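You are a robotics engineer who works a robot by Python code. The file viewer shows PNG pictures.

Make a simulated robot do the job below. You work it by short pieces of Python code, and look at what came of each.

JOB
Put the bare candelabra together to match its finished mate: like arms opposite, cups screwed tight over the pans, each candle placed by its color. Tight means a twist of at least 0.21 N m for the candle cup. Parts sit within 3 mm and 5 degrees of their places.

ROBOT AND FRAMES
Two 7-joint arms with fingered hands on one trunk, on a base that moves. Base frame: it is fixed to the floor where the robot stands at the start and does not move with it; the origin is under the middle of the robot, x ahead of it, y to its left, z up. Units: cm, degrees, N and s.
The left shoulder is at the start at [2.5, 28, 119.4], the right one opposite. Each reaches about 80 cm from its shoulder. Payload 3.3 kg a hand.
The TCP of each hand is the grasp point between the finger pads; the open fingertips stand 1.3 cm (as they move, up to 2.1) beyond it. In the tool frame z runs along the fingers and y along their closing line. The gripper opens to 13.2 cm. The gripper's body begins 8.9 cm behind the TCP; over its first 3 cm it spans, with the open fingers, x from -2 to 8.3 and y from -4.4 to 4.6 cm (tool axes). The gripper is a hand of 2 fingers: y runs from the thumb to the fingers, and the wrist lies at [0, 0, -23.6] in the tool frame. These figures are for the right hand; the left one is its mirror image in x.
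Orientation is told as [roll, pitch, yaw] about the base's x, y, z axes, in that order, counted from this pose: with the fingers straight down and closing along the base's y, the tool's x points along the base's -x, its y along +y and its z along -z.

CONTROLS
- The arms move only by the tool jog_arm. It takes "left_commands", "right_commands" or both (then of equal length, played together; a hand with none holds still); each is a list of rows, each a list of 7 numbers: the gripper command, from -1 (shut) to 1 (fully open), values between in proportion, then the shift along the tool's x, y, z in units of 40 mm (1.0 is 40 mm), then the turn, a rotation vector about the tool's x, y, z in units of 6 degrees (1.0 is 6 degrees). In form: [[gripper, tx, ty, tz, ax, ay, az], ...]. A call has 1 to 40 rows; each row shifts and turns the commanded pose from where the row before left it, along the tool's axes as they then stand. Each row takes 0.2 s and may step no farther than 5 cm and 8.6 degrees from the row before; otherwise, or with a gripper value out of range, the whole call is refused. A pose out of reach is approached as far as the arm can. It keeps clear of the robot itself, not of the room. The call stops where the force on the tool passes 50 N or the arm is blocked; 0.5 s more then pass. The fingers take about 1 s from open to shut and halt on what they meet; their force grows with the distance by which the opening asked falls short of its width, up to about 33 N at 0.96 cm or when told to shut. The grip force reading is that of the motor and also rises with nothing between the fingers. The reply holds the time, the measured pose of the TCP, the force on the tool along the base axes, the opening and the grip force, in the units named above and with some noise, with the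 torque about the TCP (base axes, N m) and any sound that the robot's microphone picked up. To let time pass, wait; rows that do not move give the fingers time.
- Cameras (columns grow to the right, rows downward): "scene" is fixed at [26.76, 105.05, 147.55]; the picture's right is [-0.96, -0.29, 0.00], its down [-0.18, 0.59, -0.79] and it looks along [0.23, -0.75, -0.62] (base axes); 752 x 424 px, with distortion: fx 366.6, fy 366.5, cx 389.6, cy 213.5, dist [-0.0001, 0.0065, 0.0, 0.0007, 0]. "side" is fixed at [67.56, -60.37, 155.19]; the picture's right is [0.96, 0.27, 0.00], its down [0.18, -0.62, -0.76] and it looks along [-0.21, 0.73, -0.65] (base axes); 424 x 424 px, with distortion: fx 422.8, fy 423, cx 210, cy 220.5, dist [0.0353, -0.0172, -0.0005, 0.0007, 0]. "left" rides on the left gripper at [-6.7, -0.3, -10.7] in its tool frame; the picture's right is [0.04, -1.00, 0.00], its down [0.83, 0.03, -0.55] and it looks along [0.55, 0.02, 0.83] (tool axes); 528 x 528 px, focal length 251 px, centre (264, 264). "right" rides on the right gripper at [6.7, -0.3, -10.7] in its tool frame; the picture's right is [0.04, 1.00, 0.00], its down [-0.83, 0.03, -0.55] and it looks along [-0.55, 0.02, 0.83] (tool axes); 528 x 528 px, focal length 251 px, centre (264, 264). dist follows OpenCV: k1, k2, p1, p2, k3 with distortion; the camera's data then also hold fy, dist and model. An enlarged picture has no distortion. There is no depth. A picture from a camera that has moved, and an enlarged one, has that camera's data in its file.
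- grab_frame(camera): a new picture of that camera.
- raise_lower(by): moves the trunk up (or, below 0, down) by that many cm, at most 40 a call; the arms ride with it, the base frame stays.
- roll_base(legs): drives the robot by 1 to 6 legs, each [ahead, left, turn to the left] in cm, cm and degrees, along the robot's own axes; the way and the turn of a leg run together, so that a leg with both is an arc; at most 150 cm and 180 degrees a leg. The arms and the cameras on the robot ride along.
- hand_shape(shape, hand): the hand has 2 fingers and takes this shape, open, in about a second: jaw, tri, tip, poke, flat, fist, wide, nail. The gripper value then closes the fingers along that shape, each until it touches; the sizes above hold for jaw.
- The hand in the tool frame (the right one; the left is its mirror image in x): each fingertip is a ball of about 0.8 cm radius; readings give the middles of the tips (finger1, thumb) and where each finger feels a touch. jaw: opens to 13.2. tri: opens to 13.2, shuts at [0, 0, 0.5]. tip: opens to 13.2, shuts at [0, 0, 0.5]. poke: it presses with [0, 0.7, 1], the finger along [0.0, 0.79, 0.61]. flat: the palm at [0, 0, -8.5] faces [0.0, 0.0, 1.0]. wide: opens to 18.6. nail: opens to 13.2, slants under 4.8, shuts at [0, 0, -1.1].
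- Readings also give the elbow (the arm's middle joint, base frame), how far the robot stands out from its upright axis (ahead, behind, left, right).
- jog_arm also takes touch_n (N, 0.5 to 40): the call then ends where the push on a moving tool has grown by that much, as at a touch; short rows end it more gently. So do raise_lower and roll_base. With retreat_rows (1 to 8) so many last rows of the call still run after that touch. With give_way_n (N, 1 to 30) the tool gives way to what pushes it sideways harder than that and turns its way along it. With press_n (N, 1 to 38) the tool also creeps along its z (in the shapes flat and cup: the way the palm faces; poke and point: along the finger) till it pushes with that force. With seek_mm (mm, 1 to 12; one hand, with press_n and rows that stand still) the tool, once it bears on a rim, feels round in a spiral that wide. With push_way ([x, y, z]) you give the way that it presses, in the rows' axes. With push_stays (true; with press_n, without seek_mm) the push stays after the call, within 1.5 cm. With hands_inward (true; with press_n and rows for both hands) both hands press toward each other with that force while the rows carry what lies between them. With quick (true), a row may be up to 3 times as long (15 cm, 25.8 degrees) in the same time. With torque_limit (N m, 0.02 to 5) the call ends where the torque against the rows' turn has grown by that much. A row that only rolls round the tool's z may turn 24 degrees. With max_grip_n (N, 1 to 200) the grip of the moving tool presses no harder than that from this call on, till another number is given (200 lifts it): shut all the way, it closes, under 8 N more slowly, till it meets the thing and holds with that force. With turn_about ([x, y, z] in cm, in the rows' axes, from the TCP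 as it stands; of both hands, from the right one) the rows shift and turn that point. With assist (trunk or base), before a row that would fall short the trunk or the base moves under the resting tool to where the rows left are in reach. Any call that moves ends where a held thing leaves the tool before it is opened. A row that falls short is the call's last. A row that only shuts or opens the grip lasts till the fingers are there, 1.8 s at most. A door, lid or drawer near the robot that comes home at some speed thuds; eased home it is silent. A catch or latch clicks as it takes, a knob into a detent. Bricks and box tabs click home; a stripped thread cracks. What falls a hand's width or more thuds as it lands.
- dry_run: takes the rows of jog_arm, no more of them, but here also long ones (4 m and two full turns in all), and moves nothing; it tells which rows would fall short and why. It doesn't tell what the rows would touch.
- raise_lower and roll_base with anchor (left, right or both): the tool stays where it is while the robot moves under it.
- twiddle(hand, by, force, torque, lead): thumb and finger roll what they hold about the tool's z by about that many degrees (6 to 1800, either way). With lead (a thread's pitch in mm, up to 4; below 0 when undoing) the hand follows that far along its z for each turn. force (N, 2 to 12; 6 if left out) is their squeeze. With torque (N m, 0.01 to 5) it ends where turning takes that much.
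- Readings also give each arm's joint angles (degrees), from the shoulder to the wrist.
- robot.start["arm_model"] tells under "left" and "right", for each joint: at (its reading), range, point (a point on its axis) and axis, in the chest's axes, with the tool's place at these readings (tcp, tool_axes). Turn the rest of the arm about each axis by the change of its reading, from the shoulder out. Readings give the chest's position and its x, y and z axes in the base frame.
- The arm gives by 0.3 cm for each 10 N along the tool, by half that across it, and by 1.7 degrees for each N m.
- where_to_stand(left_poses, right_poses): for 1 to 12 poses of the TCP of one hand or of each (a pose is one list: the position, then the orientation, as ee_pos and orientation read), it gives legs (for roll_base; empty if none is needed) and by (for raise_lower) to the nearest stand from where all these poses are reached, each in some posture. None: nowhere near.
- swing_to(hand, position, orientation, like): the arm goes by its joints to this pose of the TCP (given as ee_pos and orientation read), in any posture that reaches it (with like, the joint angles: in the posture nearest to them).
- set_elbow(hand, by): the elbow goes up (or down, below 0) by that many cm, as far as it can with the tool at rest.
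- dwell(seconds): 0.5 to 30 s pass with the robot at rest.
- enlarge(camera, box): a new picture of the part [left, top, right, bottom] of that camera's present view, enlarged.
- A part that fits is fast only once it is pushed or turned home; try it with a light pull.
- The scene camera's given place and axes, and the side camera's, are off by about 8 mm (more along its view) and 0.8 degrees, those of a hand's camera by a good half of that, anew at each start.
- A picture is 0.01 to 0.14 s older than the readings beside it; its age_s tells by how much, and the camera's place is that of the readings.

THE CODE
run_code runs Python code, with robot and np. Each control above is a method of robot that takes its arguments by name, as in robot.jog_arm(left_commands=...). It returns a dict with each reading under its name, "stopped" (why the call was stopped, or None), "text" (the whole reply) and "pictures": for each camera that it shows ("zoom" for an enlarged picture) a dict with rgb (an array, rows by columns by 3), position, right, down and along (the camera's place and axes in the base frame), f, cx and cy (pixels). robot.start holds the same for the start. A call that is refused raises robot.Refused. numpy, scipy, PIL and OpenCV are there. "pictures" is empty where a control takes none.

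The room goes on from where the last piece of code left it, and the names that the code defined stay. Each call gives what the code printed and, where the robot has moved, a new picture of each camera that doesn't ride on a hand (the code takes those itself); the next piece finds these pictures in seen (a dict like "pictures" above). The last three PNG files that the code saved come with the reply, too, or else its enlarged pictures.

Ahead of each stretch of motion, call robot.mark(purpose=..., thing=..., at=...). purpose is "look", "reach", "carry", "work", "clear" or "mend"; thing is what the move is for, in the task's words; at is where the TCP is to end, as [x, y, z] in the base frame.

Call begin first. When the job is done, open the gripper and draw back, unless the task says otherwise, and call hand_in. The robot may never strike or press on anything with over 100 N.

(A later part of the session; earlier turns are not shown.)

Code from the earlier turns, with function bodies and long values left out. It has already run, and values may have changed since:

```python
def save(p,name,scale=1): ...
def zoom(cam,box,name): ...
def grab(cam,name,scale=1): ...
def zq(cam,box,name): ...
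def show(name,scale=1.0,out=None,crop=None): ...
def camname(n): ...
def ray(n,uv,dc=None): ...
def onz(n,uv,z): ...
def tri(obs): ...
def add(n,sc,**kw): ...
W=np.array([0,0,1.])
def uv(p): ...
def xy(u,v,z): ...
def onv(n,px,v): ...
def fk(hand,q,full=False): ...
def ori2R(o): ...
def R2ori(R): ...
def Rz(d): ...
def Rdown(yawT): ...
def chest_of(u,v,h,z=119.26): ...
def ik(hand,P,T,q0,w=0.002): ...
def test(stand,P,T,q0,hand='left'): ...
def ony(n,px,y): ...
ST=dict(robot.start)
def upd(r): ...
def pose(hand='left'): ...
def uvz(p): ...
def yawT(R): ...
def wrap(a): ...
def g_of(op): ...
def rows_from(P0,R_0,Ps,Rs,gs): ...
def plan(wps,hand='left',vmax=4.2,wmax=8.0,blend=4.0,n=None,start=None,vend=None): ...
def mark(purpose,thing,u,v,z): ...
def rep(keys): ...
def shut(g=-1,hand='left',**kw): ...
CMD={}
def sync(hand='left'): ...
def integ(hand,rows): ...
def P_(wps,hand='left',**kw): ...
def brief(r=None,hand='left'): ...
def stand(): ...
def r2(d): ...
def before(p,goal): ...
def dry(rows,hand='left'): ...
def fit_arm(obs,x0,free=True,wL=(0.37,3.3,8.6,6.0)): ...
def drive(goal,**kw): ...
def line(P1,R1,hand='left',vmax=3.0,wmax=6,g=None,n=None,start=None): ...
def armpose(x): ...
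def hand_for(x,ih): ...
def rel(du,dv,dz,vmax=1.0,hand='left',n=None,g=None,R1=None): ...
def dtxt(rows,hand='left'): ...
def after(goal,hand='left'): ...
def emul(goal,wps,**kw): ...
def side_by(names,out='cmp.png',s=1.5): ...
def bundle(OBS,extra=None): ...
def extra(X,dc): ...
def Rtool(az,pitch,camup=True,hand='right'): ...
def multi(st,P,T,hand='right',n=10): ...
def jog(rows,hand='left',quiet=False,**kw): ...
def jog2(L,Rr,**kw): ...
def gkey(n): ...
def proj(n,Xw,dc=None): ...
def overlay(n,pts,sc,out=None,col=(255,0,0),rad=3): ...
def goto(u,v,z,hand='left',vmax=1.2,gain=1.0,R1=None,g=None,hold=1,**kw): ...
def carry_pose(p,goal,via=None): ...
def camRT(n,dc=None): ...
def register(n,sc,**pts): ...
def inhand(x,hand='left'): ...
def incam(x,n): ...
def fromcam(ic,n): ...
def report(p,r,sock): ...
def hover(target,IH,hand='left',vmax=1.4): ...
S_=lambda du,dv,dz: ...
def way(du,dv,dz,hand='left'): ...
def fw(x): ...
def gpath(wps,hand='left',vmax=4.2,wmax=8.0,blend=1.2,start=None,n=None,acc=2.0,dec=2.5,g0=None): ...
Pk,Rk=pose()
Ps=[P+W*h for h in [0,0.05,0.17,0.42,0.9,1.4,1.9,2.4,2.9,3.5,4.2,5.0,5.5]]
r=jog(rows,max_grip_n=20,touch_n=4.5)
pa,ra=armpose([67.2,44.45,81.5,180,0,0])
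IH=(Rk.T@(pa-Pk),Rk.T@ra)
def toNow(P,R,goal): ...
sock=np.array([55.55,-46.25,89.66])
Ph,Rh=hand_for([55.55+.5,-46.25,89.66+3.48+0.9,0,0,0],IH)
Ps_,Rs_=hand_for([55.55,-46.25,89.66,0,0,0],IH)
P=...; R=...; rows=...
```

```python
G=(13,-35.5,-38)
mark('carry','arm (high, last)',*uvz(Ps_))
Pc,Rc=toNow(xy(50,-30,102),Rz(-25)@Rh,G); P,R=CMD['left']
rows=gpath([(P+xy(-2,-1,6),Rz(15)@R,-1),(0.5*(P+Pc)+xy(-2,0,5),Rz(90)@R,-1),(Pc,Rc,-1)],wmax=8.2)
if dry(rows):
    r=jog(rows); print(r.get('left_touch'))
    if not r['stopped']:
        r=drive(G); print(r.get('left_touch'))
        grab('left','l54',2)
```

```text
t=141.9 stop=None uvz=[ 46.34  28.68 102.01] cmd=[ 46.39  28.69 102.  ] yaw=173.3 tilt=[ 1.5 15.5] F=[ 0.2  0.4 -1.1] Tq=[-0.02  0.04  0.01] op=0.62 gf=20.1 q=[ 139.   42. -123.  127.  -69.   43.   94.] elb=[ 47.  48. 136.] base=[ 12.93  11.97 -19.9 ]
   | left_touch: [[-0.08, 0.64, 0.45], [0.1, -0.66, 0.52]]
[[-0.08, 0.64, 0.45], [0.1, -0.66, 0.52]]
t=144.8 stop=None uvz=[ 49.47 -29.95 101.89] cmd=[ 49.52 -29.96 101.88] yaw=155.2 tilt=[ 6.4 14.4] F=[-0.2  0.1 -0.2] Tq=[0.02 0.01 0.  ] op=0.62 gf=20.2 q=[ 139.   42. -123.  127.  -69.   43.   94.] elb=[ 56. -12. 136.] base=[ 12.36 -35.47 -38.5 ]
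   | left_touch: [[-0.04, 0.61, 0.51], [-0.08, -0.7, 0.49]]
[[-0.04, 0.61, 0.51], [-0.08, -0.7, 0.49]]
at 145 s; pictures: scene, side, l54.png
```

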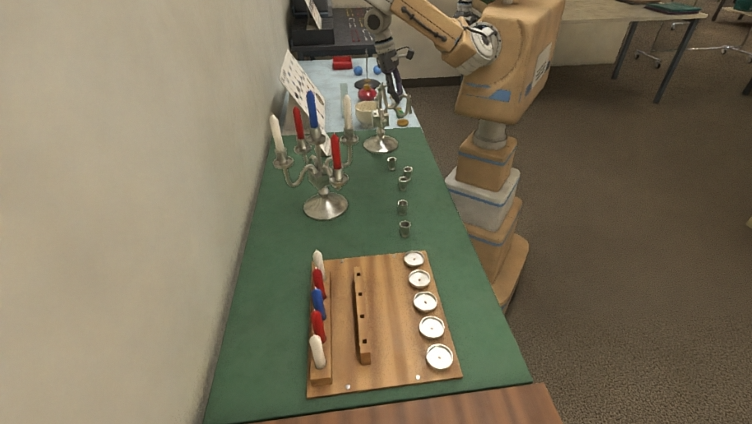

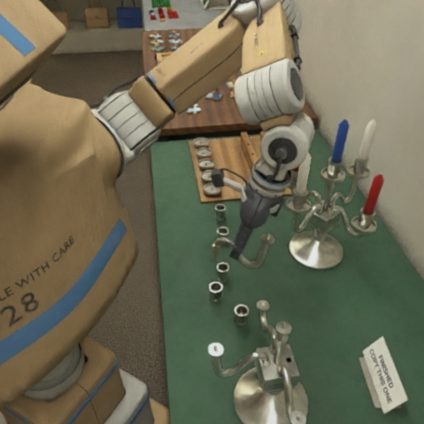

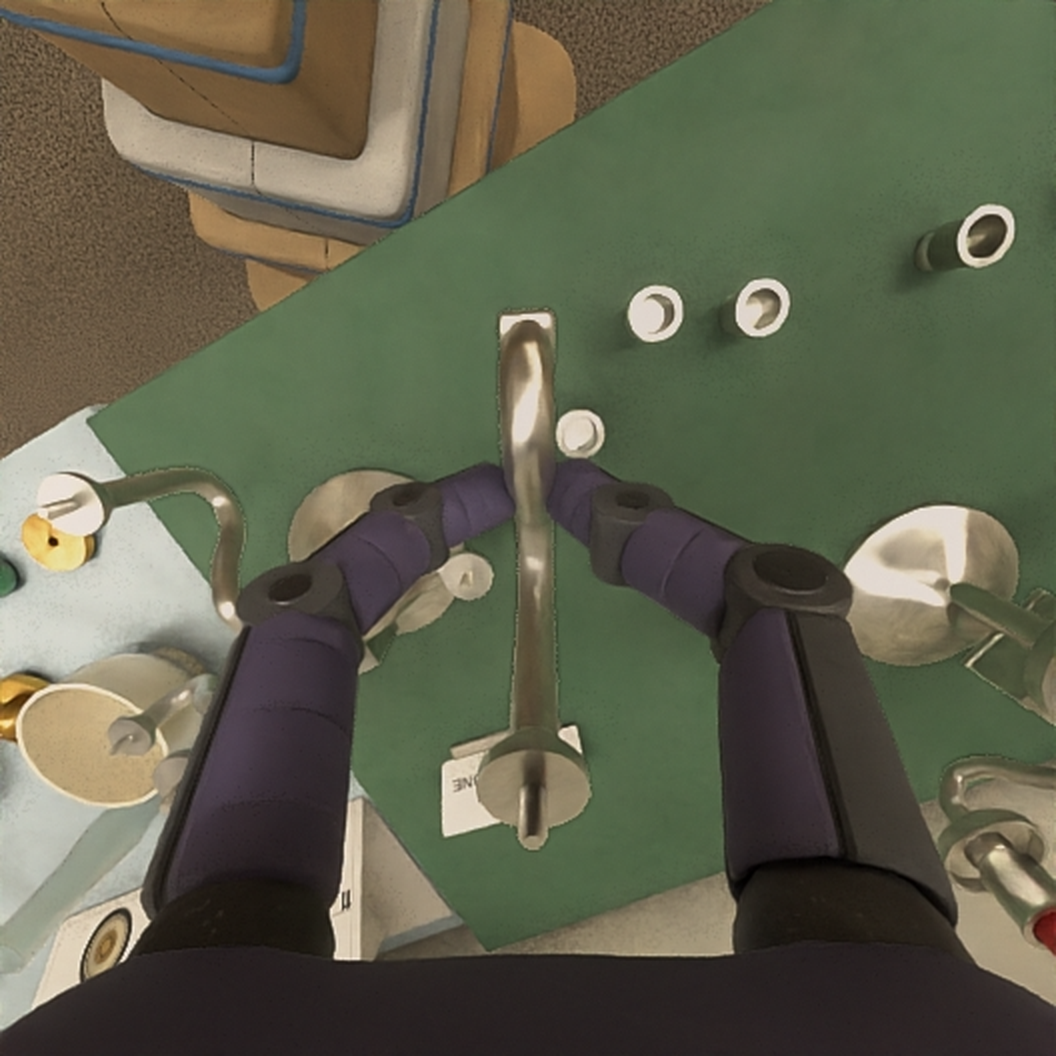

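```python
Ph,Rh=hand_for([55.55+.3,-46.25,89.66+3.48+0.9,0,0,0],IH)
rows=gpath([(xy(60.3,-38,99.7),Rz(-8)@Rh,-1),(Ph+xy(1.2,1.0,0.8),Rh,-1,3.2),(Ph,Rh,-1,1.2)],vmax=3.8)
if dry(rows):
    r=jog(rows+[[-1,0,0,0,0,0,0]]); print(r.get('left_touch'))
    grab('left','l55',2)
    c=proj('d41',xy(57,-46.25,93)); c=np.ravel(c); print(c)
    zq('side',[int(c[0]-40),int(c[1]-40),int(c[0]+40),int(c[1]+40)],'d45'); show('d45',2.5)
    c=np.ravel(proj('s41',xy(57,-46.25,93))); print(c)
    zq('scene',[int(c[0]-35),int(c[1]-20),int(c[0]+35),int(c[1]+20)],'s46'); show('s46',2)
```

```text
t=147.4 stop=None uvz=[ 59.5  -46.41  96.18] cmd=[ 59.51 -46.31  96.08] yaw=-179.5 tilt=[-0.4 15.7] F=[-0.2  0.4 -0.7] Tq=[0.   0.01 0.  ] op=0.62 gf=20.1 q=[ 116.   16. -128.   72.  -66.   47.   94.] elb=[ 56. -27. 130.] base=[ 12.35 -35.43 -38.5 ]
   | left_touch: [[0.03, 0.59, 0.45], [0.04, -0.63, 0.51]]
[[0.03, 0.59, 0.45], [0.04, -0.63, 0.51]]
[299.17 347.32]
[370.94 104.99]
at 147 s; pictures: scene, side, l55.png, d45.png, s46.png
```

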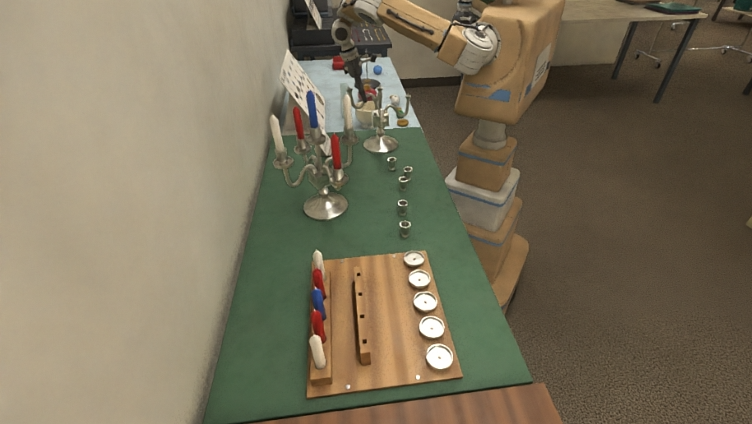

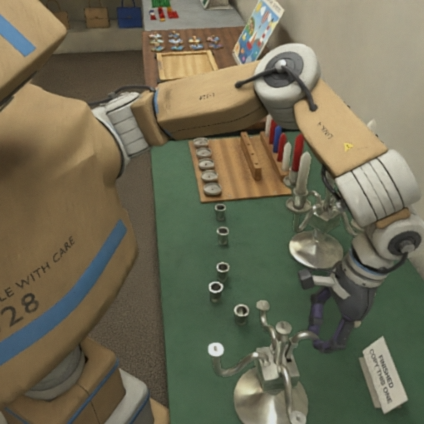

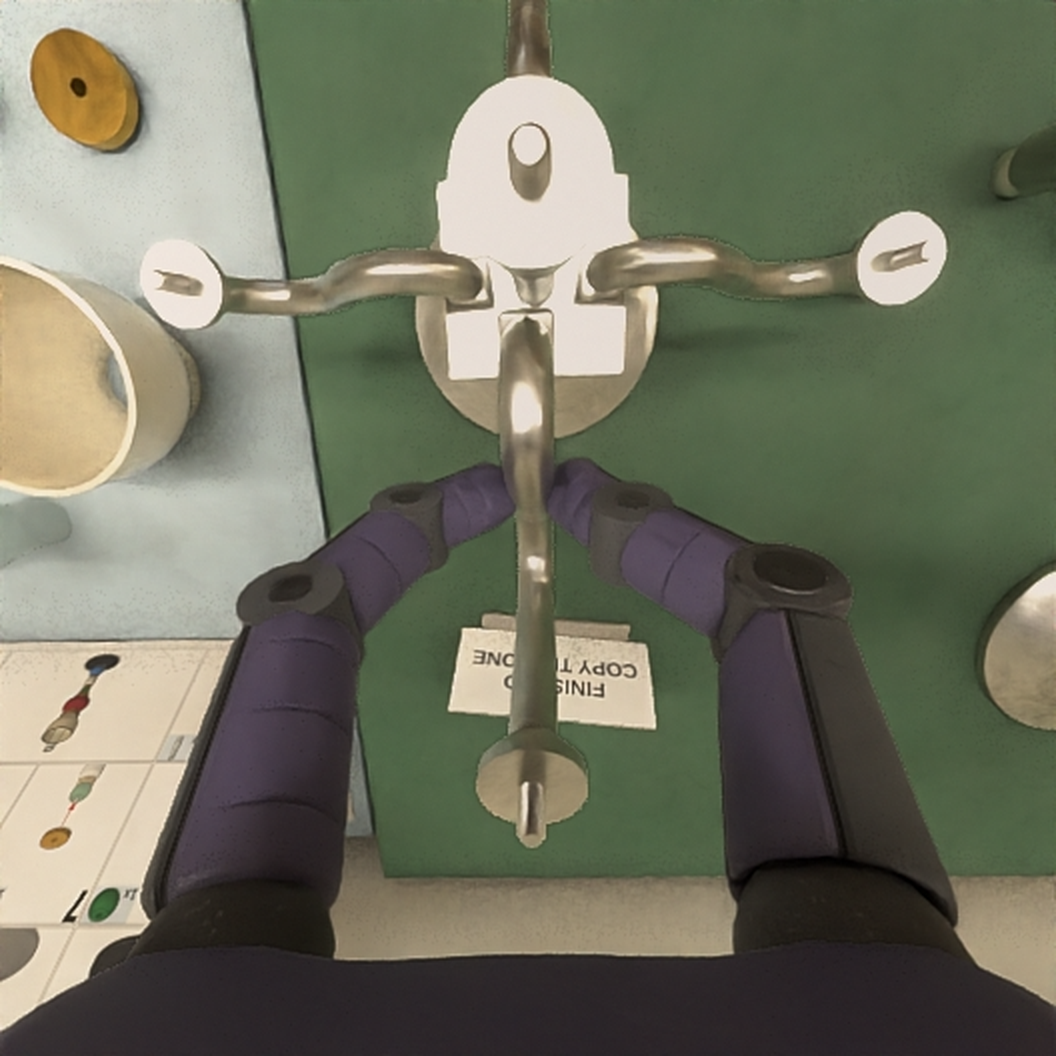

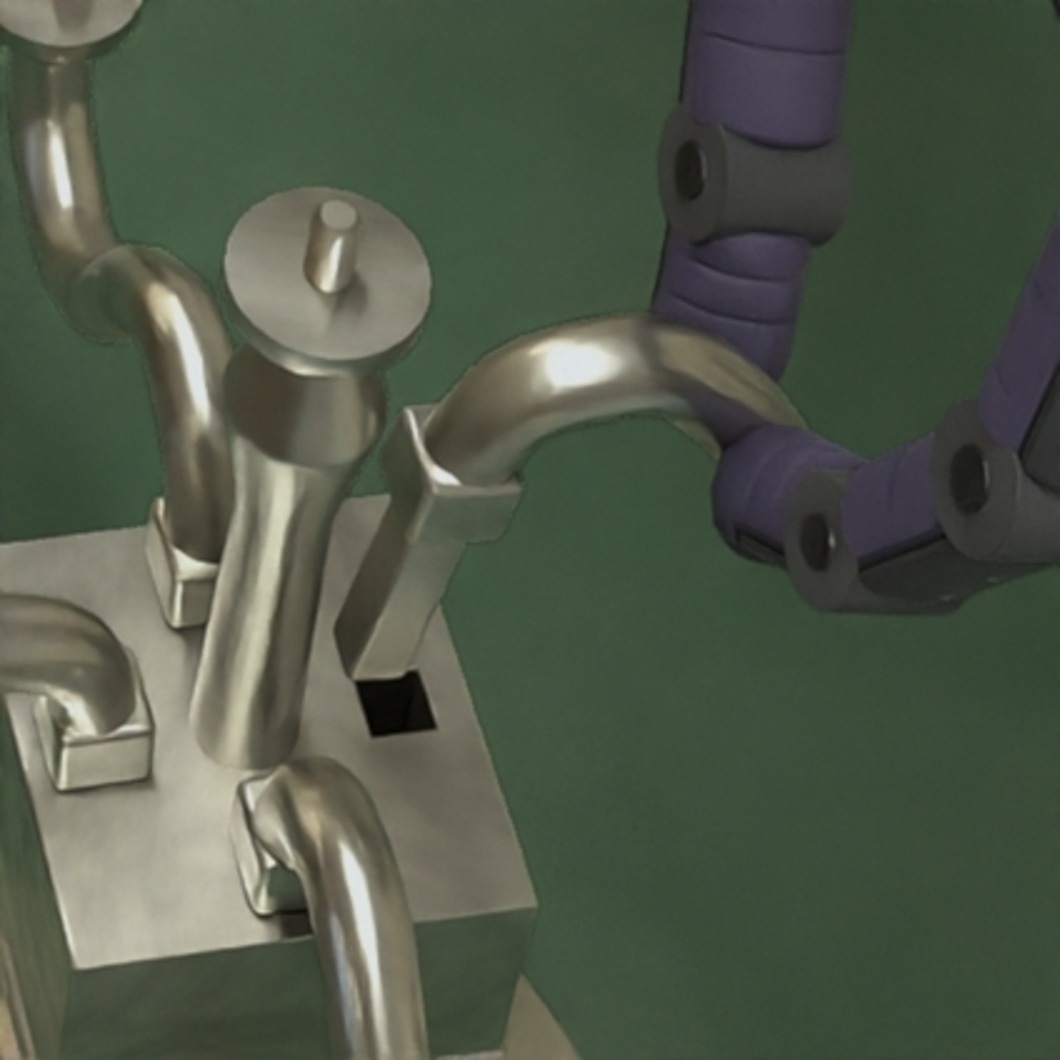

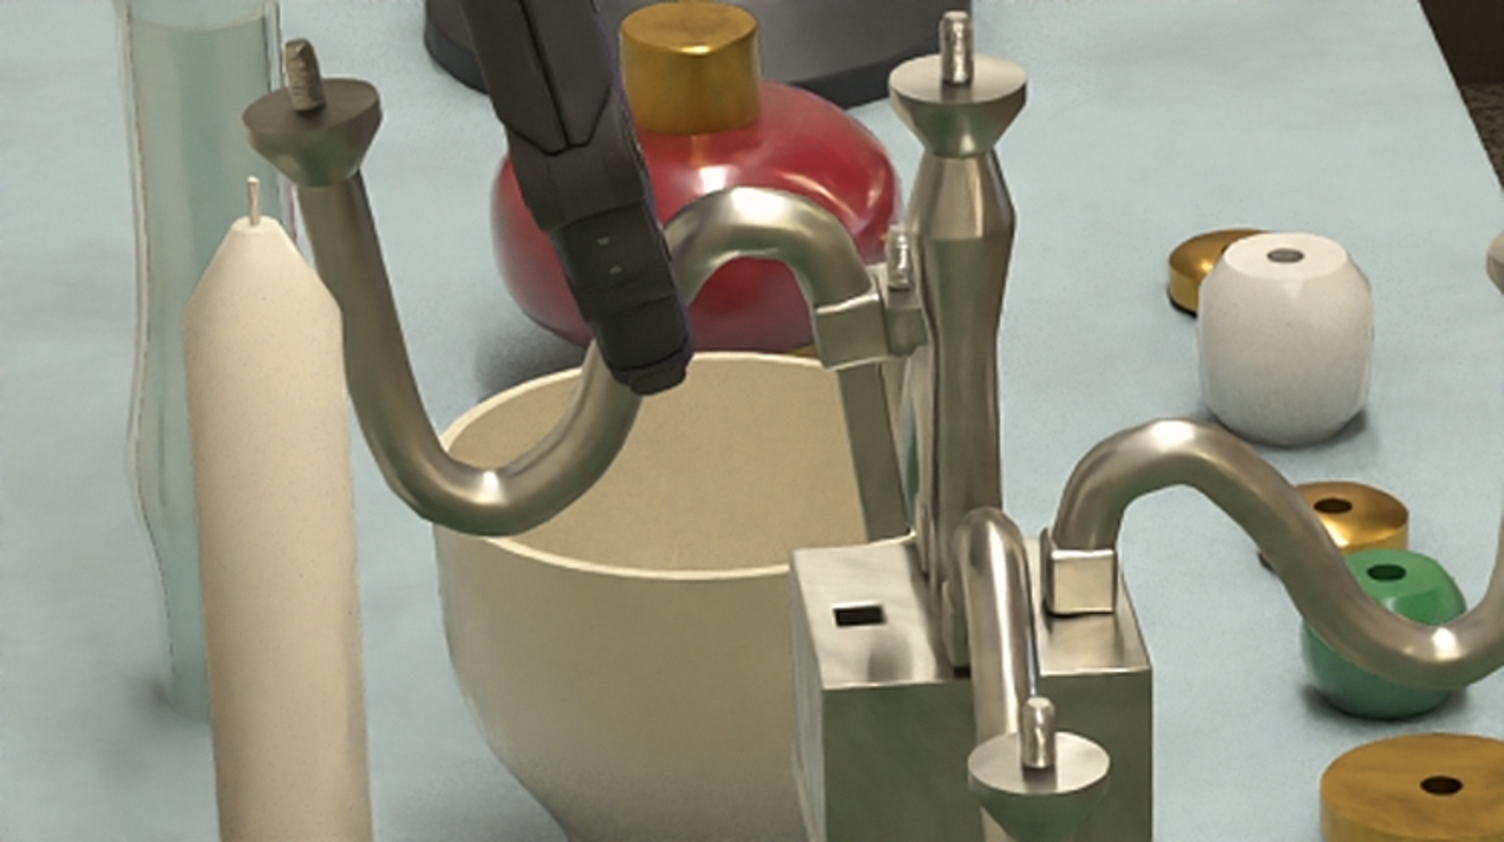

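```python
register('d45',2.5,H0a=(537,907),H0b=(75,968),S0=(339,213),Ha=(396,704))
register('s46',2,H0d=(822,688),H0c=(1152,670),H0a=(791,551),Ha=(860,615),S0=(955,15))
register('l55',2,H0a=(449,379),H0d=(624,374),H0b=(438,181),H0c=(628,174),S0=(529,143))
c=0.63
obs=[('s46',2,(815,309),lambda w,L,x,h:(c,c,1)),('s46',2,(822,367),lambda w,L,x,h:(c,c,0)),('s46',2,(888,357),lambda w,L,x,h:(-c,c,0)),
 ('s46',2,(868,542),lambda w,L,x,h:(w,w,-L)),('s46',2,(909,535),lambda w,L,x,h:(-w,w,-L)),('s46',2,(312,108),lambda w,L,x,h:(x,0,h)),
 ('d45',2.5,(434,486),lambda w,L,x,h:(-c,-c,1)),('d45',2.5,(523,482),lambda w,L,x,h:(c,-c,1)),('d45',2.5,(409,543),lambda w,L,x,h:(-c,-c,0)),('d45',2.5,(500,539),lambda w,L,x,h:(c,-c,0)),
 ('d45',2.5,(354,679),lambda w,L,x,h:(-w,-w,-L)),('d45',2.5,(408,675),lambda w,L,x,h:(w,-w,-L)),('d45',2.5,(334,632),lambda w,L,x,h:(-w,w,-L)),('d45',2.5,(404,408),lambda w,L,x,h:(-c,c,1)),
 ('l55',2,(500,312),lambda w,L,x,h:(-c,-c,1)),('l55',2,(552,312),lambda w,L,x,h:(-c,c,1)),('l55',2,(533,775),lambda w,L,x,h:(x,0,h))]
xa=fit_arm(obs,[55.9,-46.3,94.4,0,5,0],wL=(0.37,3.48,8.57,6.02)); report(*armpose(xa),sock)
```

```text
view shift uvz [ 0.06 -0.02 -0.11] [ 0.04 -0.07 -0.09] res [0.  1.3 0.3 0.6 0.4 0.6 0.6 0. ]
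view shift uvz [-0.03 -0.01  0.  ] [-0.   -0.03  0.05] res [0.8 0.  0.6 0.4 0.5 0.1 0.3 0.3 0.6 0.1]
view shift uvz [ 0.02  0.21 -0.  ] [-0.1  -0.05 -0.07] res [1.1 0.2 0.8 0.2 1.2 0.4 0.1 0.3 0.4 0.3]
fit [ 55.49 -46.39  94.64  -0.85   8.12  -0.31   0.36   3.49   8.43   5.91] res [1.2 2.1 0.2 0.  2.1 1.6 0.5 0.  0.1 0.3 2.4 1.9 1.6 2.3 2.  2.6 0.1 1.4 2.4 1.1 0.6 0.4 0.4 1.1 1.3 1.1 0.8 1.9 0.2 0.3 2.  0.8 0.8 3.8 0.1 0.  0.7 1.1]
collar-sock [-0.06 -0.14  4.98] tip-sock [-0.56 -0.15  1.53] ypr [-0.8  8.1 -0.3]
at 147 s; pictures: none, as the robot has not moved
```

```python
IH=inhand(xa)
r=hover([55.55,-46.25,89.66+3.49+0.5,0,-0.3,0],IH,vmax=1.0); print(r.get('left_touch'))
grab('left','l56',2)
zq('side',[259,307,339,387],'d46'); show('d46',2.5)
zq('scene',[335,84,405,124],'s47'); show('s47',2)
```

```text
t=148.5 stop=None uvz=[ 59.17 -46.26  95.78] cmd=[ 59.3  -46.17  95.71] yaw=-178.6 tilt=[-0.3  7.2] F=[ 1.   1.1 -0.9] Tq=[-0.01  0.01  0.01] op=0.62 gf=20.1 q=[ 118.   18. -123.   83.  -66.   34.  104.] elb=[ 56. -25. 131.] base=[ 12.35 -35.43 -38.5 ]
   | left_touch: [[-0.06, 0.59, 0.48], [0.0, -0.59, 0.51]]
[[-0.06, 0.59, 0.48], [0.0, -0.59, 0.51]]
at 149 s; pictures: scene, side, l56.png, d46.png, s47.png
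```

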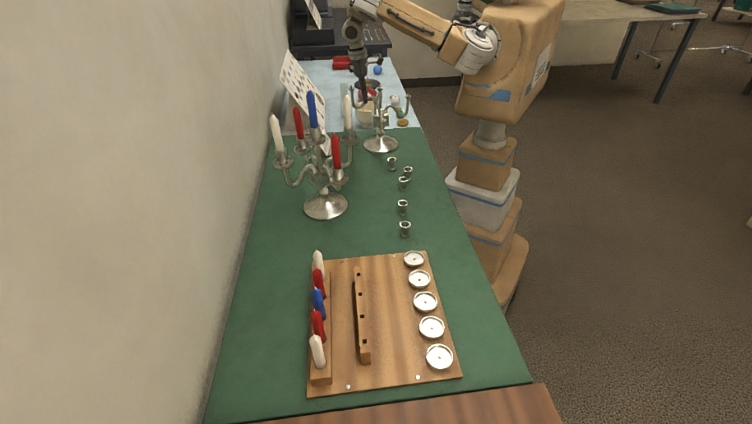

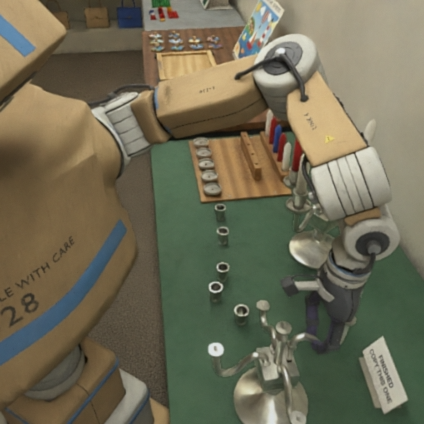

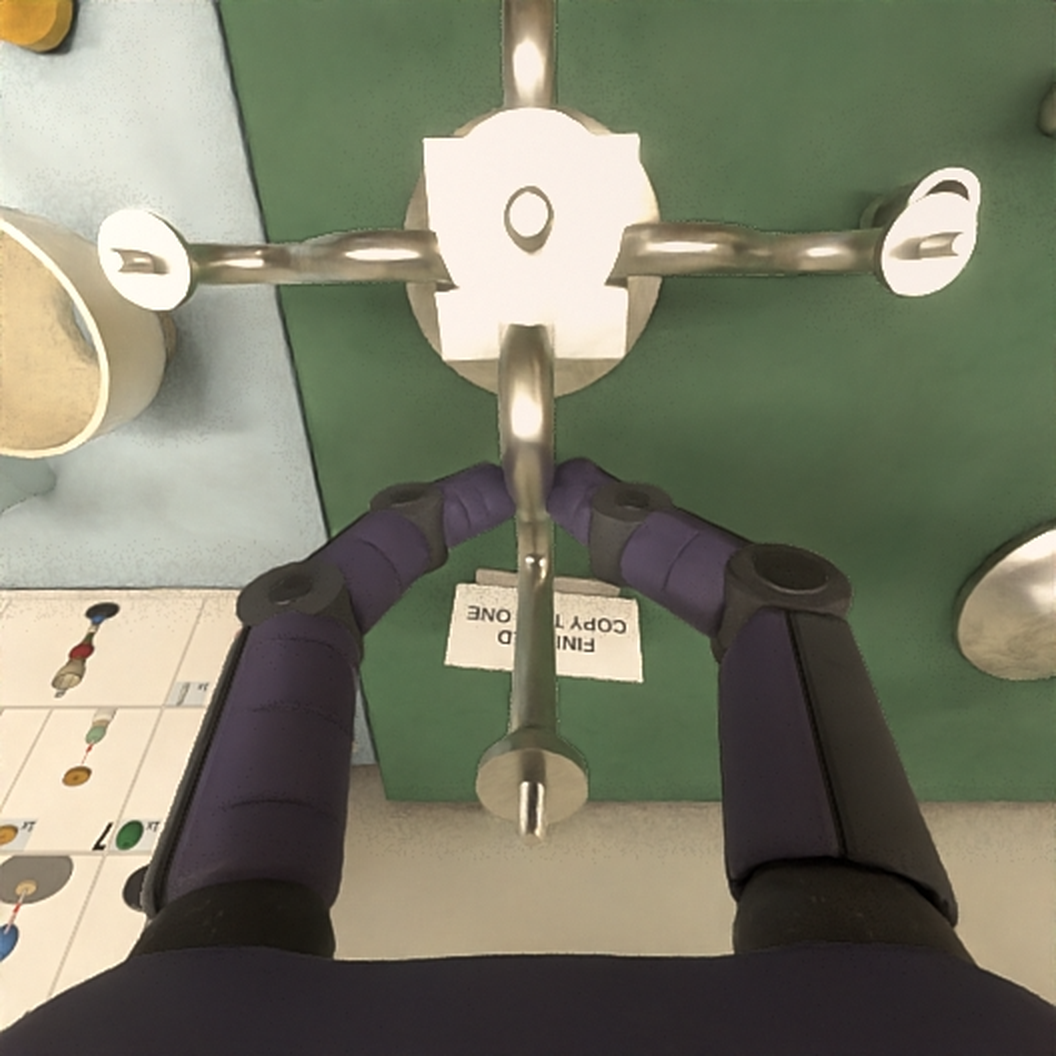

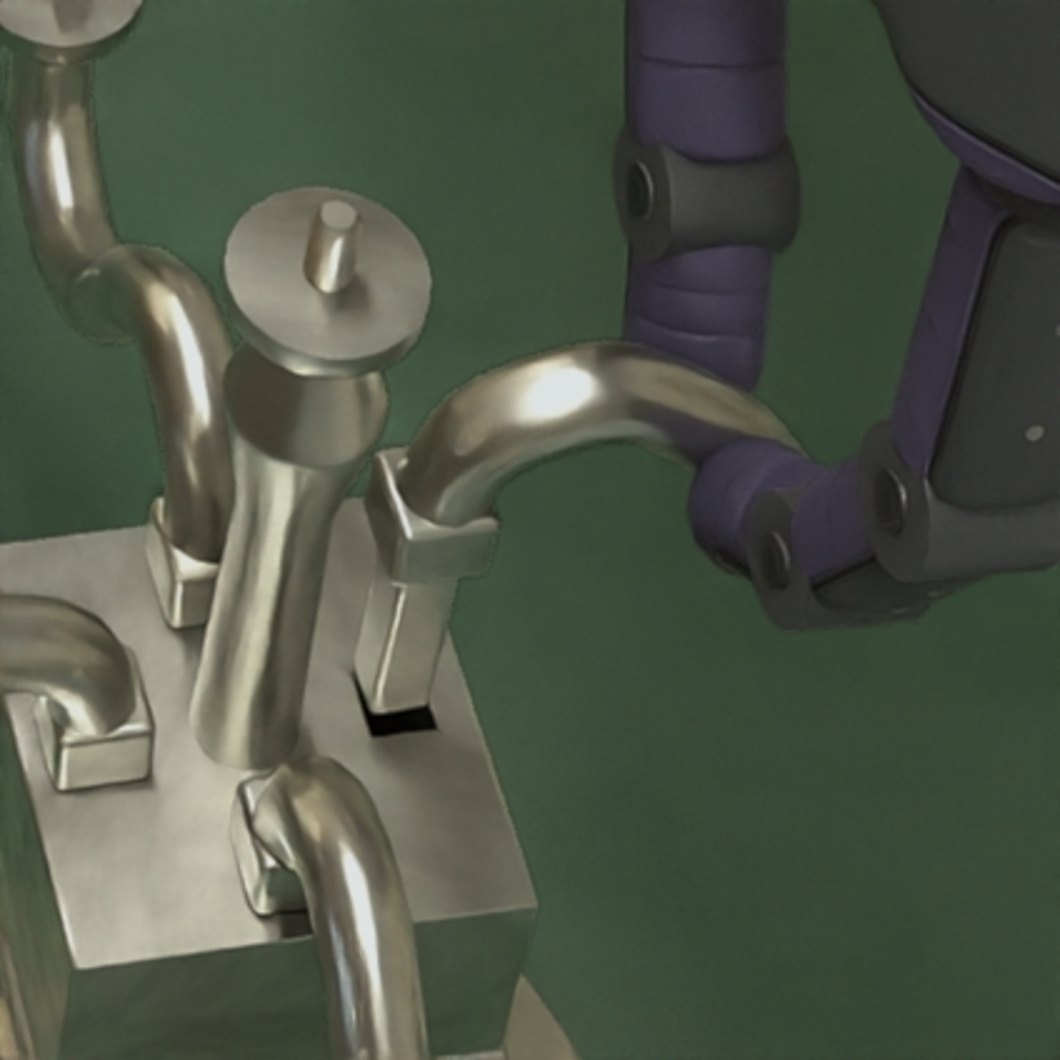

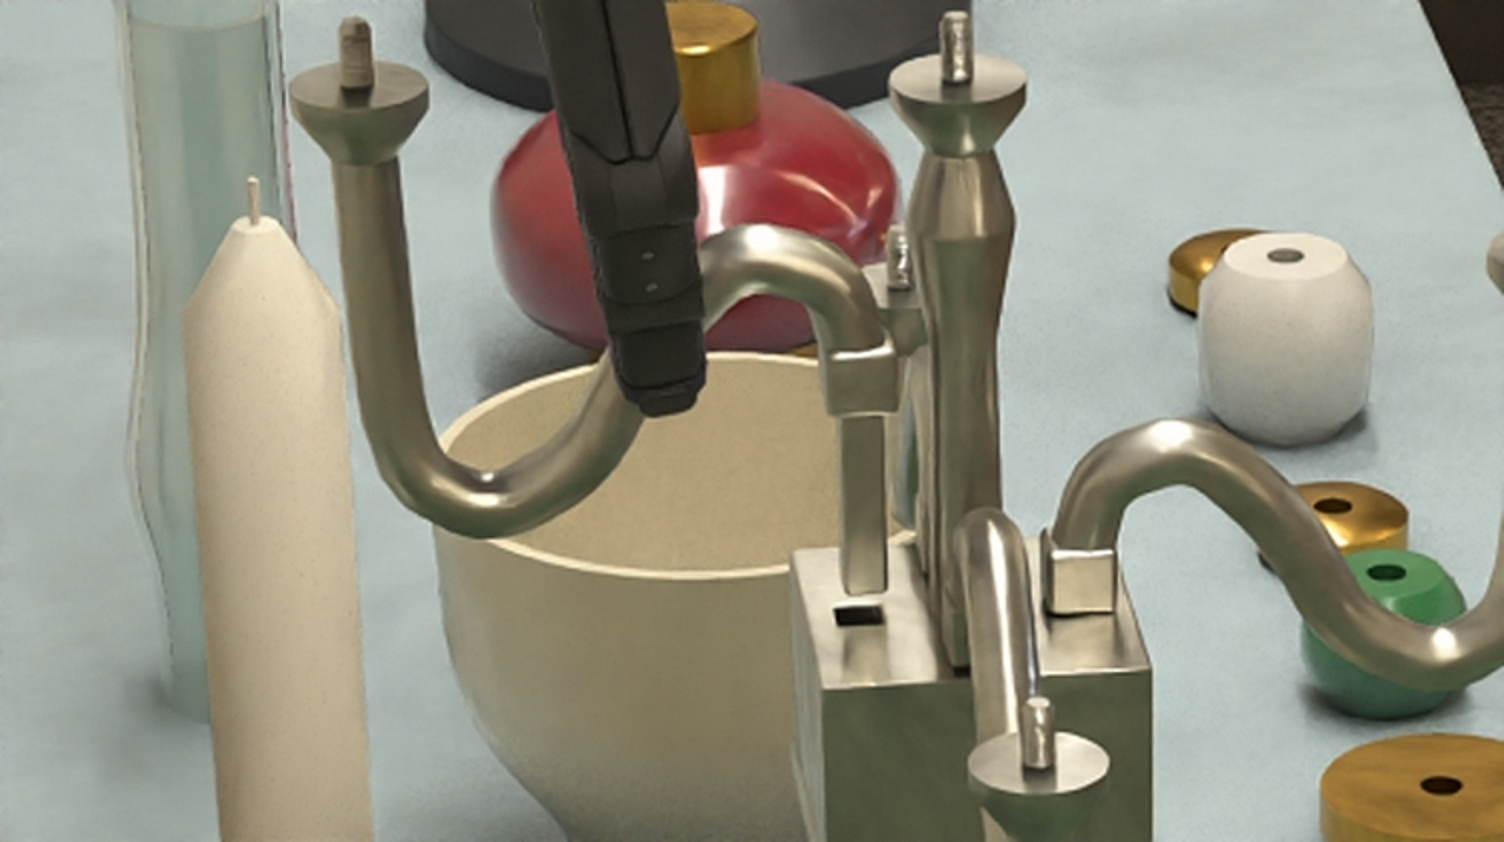

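```python
register('d46',2.5,H0a=(537,907),H0b=(75,968),S0=(339,213),Ha=(396,704))
register('s47',2,H0d=(822,688),H0c=(1152,670),H0a=(791,551),Ha=(860,615),S0=(955,15))
obs=[('s47',2,(828,354),lambda w,L,x,h:(c,c,1)),('s47',2,(830,415),lambda w,L,x,h:(c,c,0)),('s47',2,(897,411),lambda w,L,x,h:(-c,c,0)),('s47',2,(895,351),lambda w,L,x,h:(-c,c,1)),
 ('s47',2,(846,595),lambda w,L,x,h:(w,w,-L)),('s47',2,(887,592),lambda w,L,x,h:(-w,w,-L)),('s47',2,(360,87),lambda w,L,x,h:(x,0,h)),
 ('d46',2.5,(410,531),lambda w,L,x,h:(-c,-c,1)),('d46',2.5,(498,522),lambda w,L,x,h:(c,-c,1)),('d46',2.5,(393,585),lambda w,L,x,h:(-c,-c,0)),('d46',2.5,(484,574),lambda w,L,x,h:(c,-c,0)),
 ('d46',2.5,(373,714),lambda w,L,x,h:(-w,-w,-L)),('d46',2.5,(427,706),lambda w,L,x,h:(w,-w,-L)),('d46',2.5,(355,670),lambda w,L,x,h:(-w,w,-L)),('d46',2.5,(378,452),lambda w,L,x,h:(-c,c,1))]
xa=fit_arm(obs,[55.5,-46.3,93.7,0,0,0],wL=(0.37,3.48,8.57,6.02)); report(*armpose(xa),sock)
```

```text
view shift uvz [ 0.06 -0.02 -0.11] [ 0.04 -0.07 -0.09] res [0.  1.3 0.3 0.6 0.4 0.6 0.6 0. ]
view shift uvz [-0.03 -0.01  0.  ] [-0.   -0.03  0.05] res [0.8 0.  0.6 0.4 0.5 0.1 0.3 0.3 0.6 0.1]
fit [ 55.42 -46.34  93.73  -0.18   0.24   0.12   0.35   3.55   8.46   6.04] res [1.  1.9 0.9 1.4 0.8 1.5 1.  1.3 1.5 0.1 0.4 0.1 0.1 0.1 2.9 2.4 1.8 1.1 0.1 1.  3.  1.5 0.1 0.6 0.1 1.  1.2 1.5 1.4 1.4 0.2 0.1 0.5 0.2]
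collar-sock [-0.13 -0.09  4.07] tip-sock [-0.15 -0.08  0.59] ypr [-0.2  0.2  0.1]
at 149 s; pictures: none, as the robot has not moved
```

```python
P0_=pose()[0]
r=jog(rel(0.13,0.07,-0.3,n=2)+[[-1,0,0,0,0,0,0]]); print('moved',uv(pose()[0]-P0_))
zq('side',[274,344,304,374],'d47'); zq('scene',[361,104,391,121],'s48'); show('d47',2); show('s48',1.3)
```

```text
t=149.4 stop=None uvz=[ 59.38 -46.12  95.46] cmd=[ 59.43 -46.1   95.41] yaw=-178.5 tilt=[-0.5  7.4] F=[-0.4 -0.5 -1.4] Tq=[-0.01  0.   -0.03] op=0.62 gf=20.5 q=[ 118.   19. -123.   83.  -66.   34.  103.] elb=[ 57. -25. 131.] base=[ 12.35 -35.43 -38.5 ]
   | left_touch: [[-0.06, 0.64, 0.42], [0.0, -0.58, 0.54]]
moved [ 0.22  0.14 -0.32]
at 149 s; pictures: scene, side, d47.png, s48.png
```

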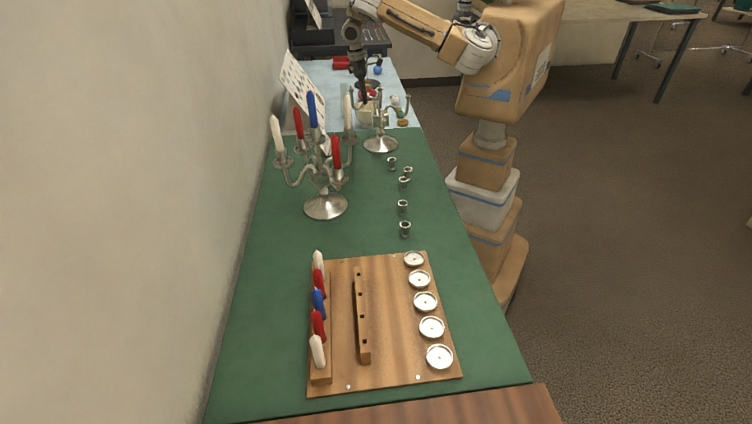

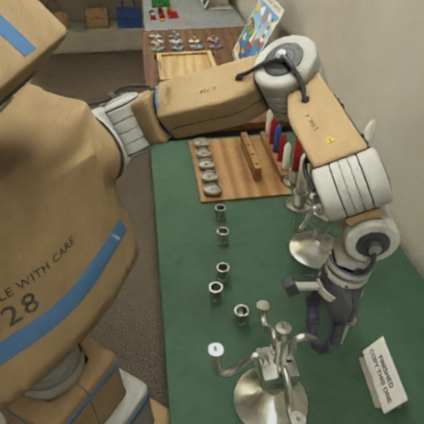

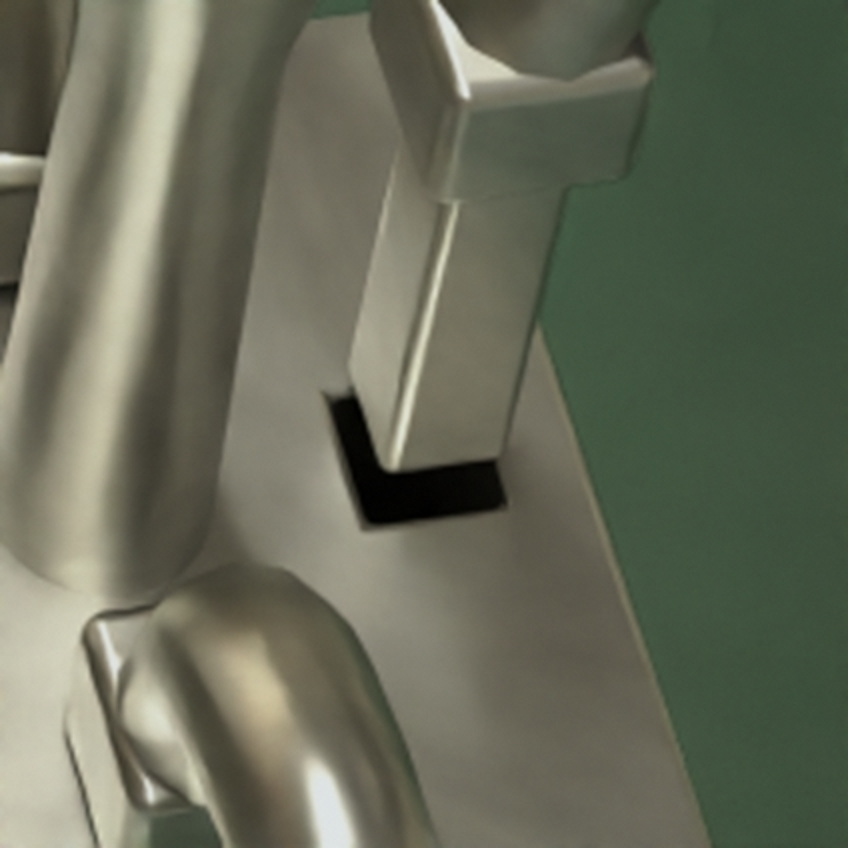

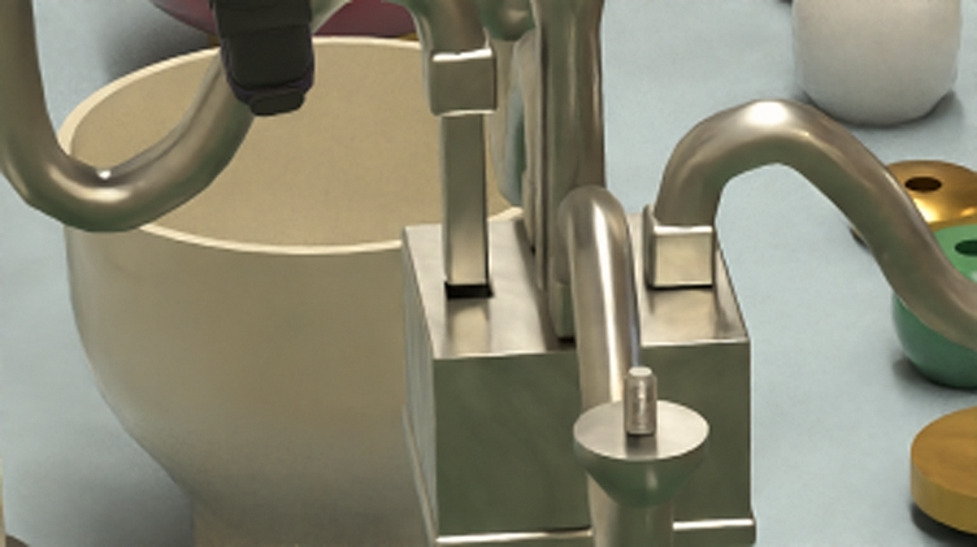

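```python
mark('work','arm (high, last) into its socket',59.35,-46.2,91.65)
P,R=CMD['left']
Ps=[P+xy(-0.04,-0.09,-0.05)]+[P+xy(-0.04,-0.09,-h) for h in (0.15,0.3,0.5,0.75,1.0)]
r=jog(rows_from(P,R,Ps,[R]*len(Ps),[-1]*len(Ps)),touch_n=2.5)
zq('side',[259,307,339,387],'d48'); show('d48',2)
```

```text
t=151.0 stop=None uvz=[ 59.35 -46.26  94.34] cmd=[ 59.39 -46.19  94.41] yaw=-178.5 tilt=[-0.5  7.4] F=[-0.2 -0.  -0.9] Tq=[ 0.01  0.04 -0.01] op=0.62 gf=19.9 q=[ 116.   19. -123.   83.  -66.   33.  103.] elb=[ 57. -26. 130.] base=[ 12.35 -35.43 -38.5 ]
   | left_touch: [[0.0, 0.61, 0.63], [-0.02, -0.59, 0.54]]
at 151 s; pictures: scene, side, d48.png
```

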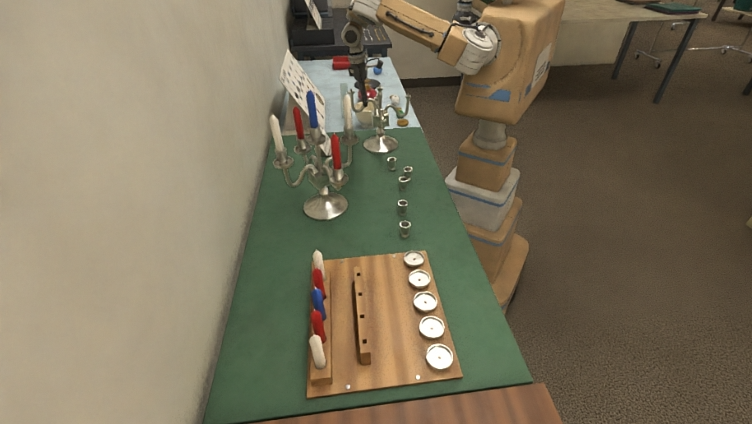

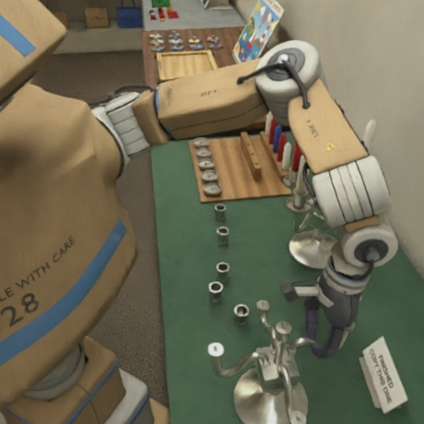

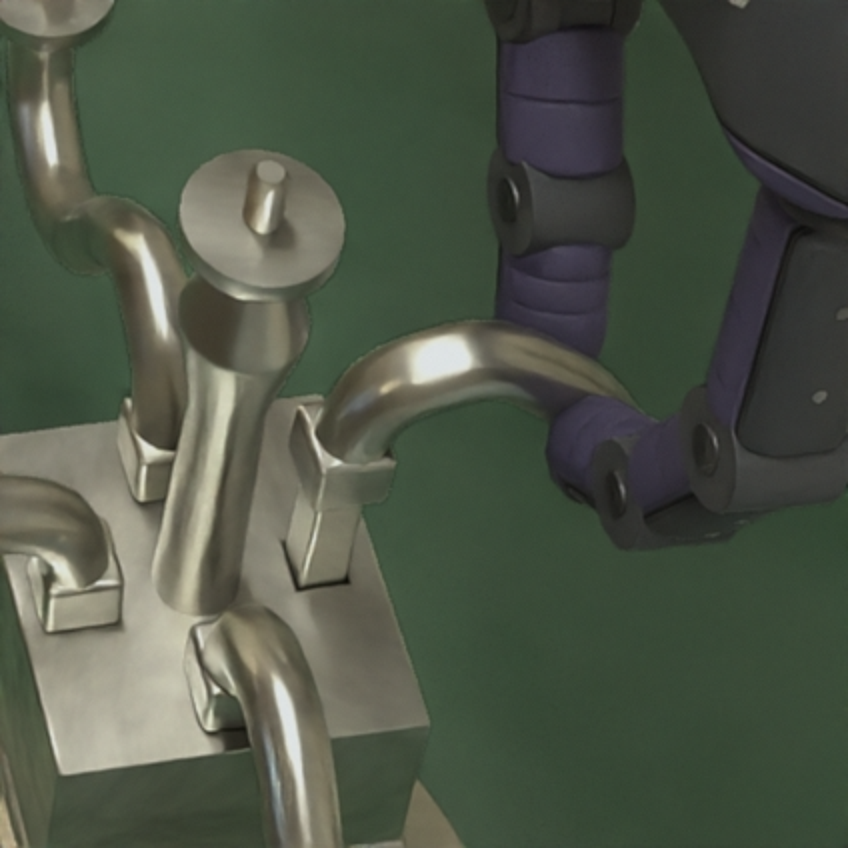

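```python
P,R=CMD['left']
Ps=[P+xy(-0.02,0,-h) for h in (0.3,0.75,1.2,1.65,2.05,2.35,2.55,2.7,2.82,2.94)]
r=jog(rows_from(P,R,Ps,[R]*len(Ps),[-1]*len(Ps)),touch_n=4.5)
zq('side',[259,307,339,387],'d49'); show('d49',2); zq('scene',[345,70,405,124],'s49'); show('s49',1.5)
```

```text
t=153.7 stop=stopped in row 10 (left hand): the force on the tool changed by as much as was asked; the commanded pose now lies on the row's line, as far along as the tool got uvz=[ 59.39 -46.3   91.87] cmd=[ 59.37 -46.19  91.86] yaw=-178.5 tilt=[-0.5  7.4] F=[0.2 0.5 0.1] Tq=[-0.01  0.01 -0.02] op=0.62 gf=20.1 q=[ 112.   19. -124.   83.  -64.   30.  104.] elb=[ 57. -26. 128.] base=[ 12.35 -35.43 -38.5 ]
   | left_touch: [[-0.05, 0.55, 0.51], [0.02, -0.57, 0.48]] | stopped in row 10 (left hand): the force on the tool changed by as much as was asked; the commanded pose now lies on the row's line, as far along as the tool got
at 154 s; pictures: scene, side, d49.png, s49.png
```

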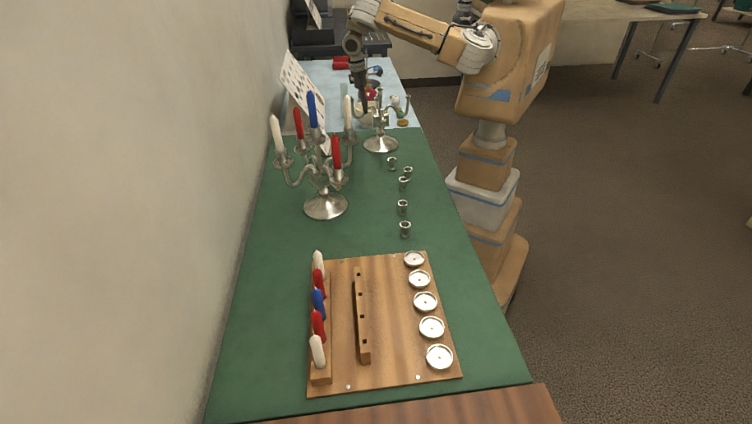

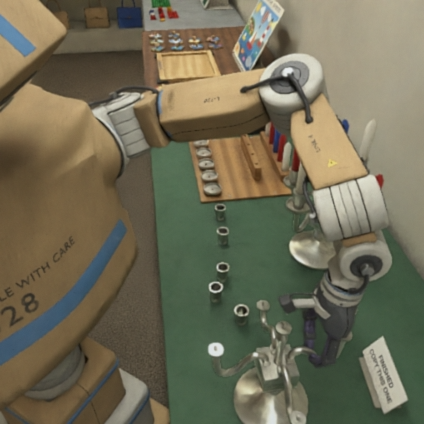

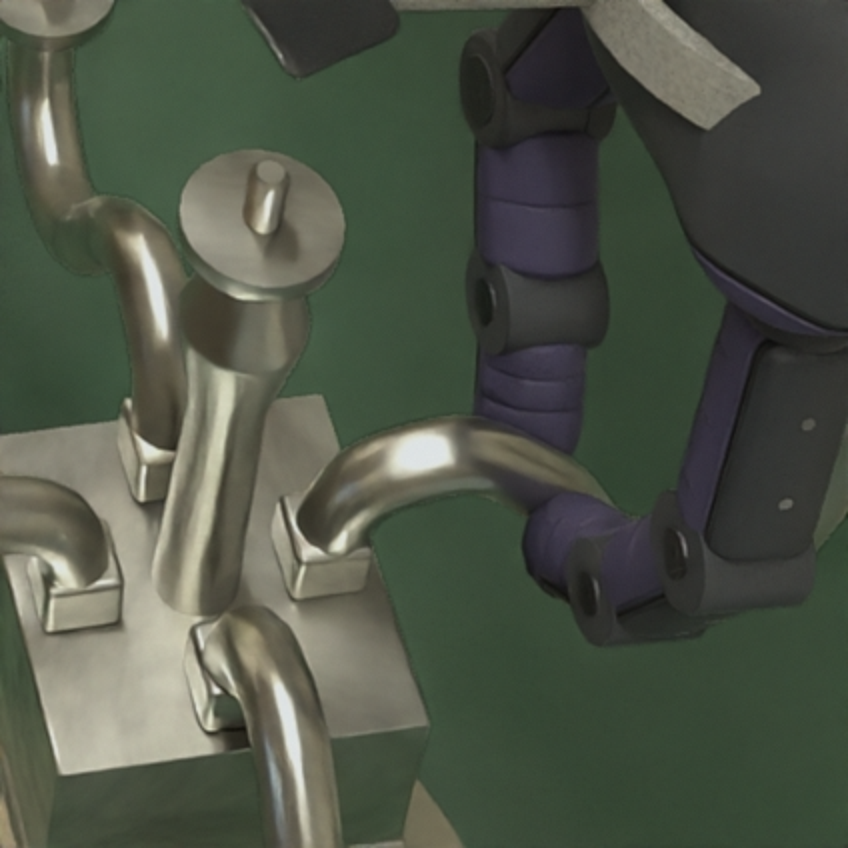

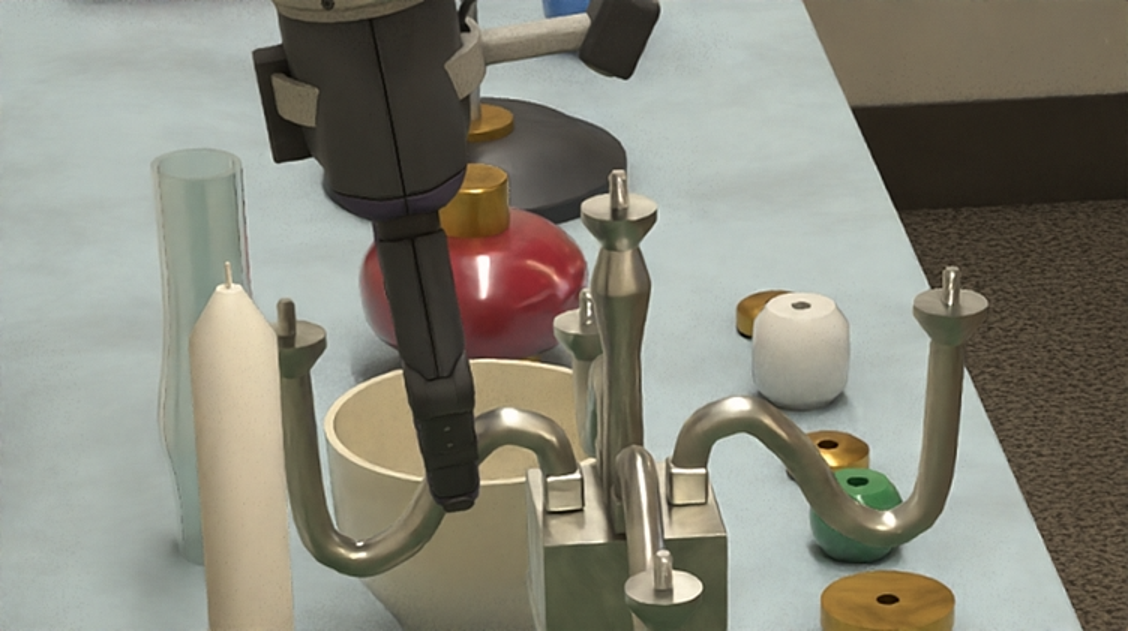

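```python
zq('scene',[395,245,455,295],'s50'); show('s50',2)
zq('side',[188,160,238,210],'d50'); show('d50',2.5)
zq('scene',[385,150,425,240],'s51'); show('s51',2)
```

```text
at 154 s; pictures: s50.png, d50.png, s51.png
```

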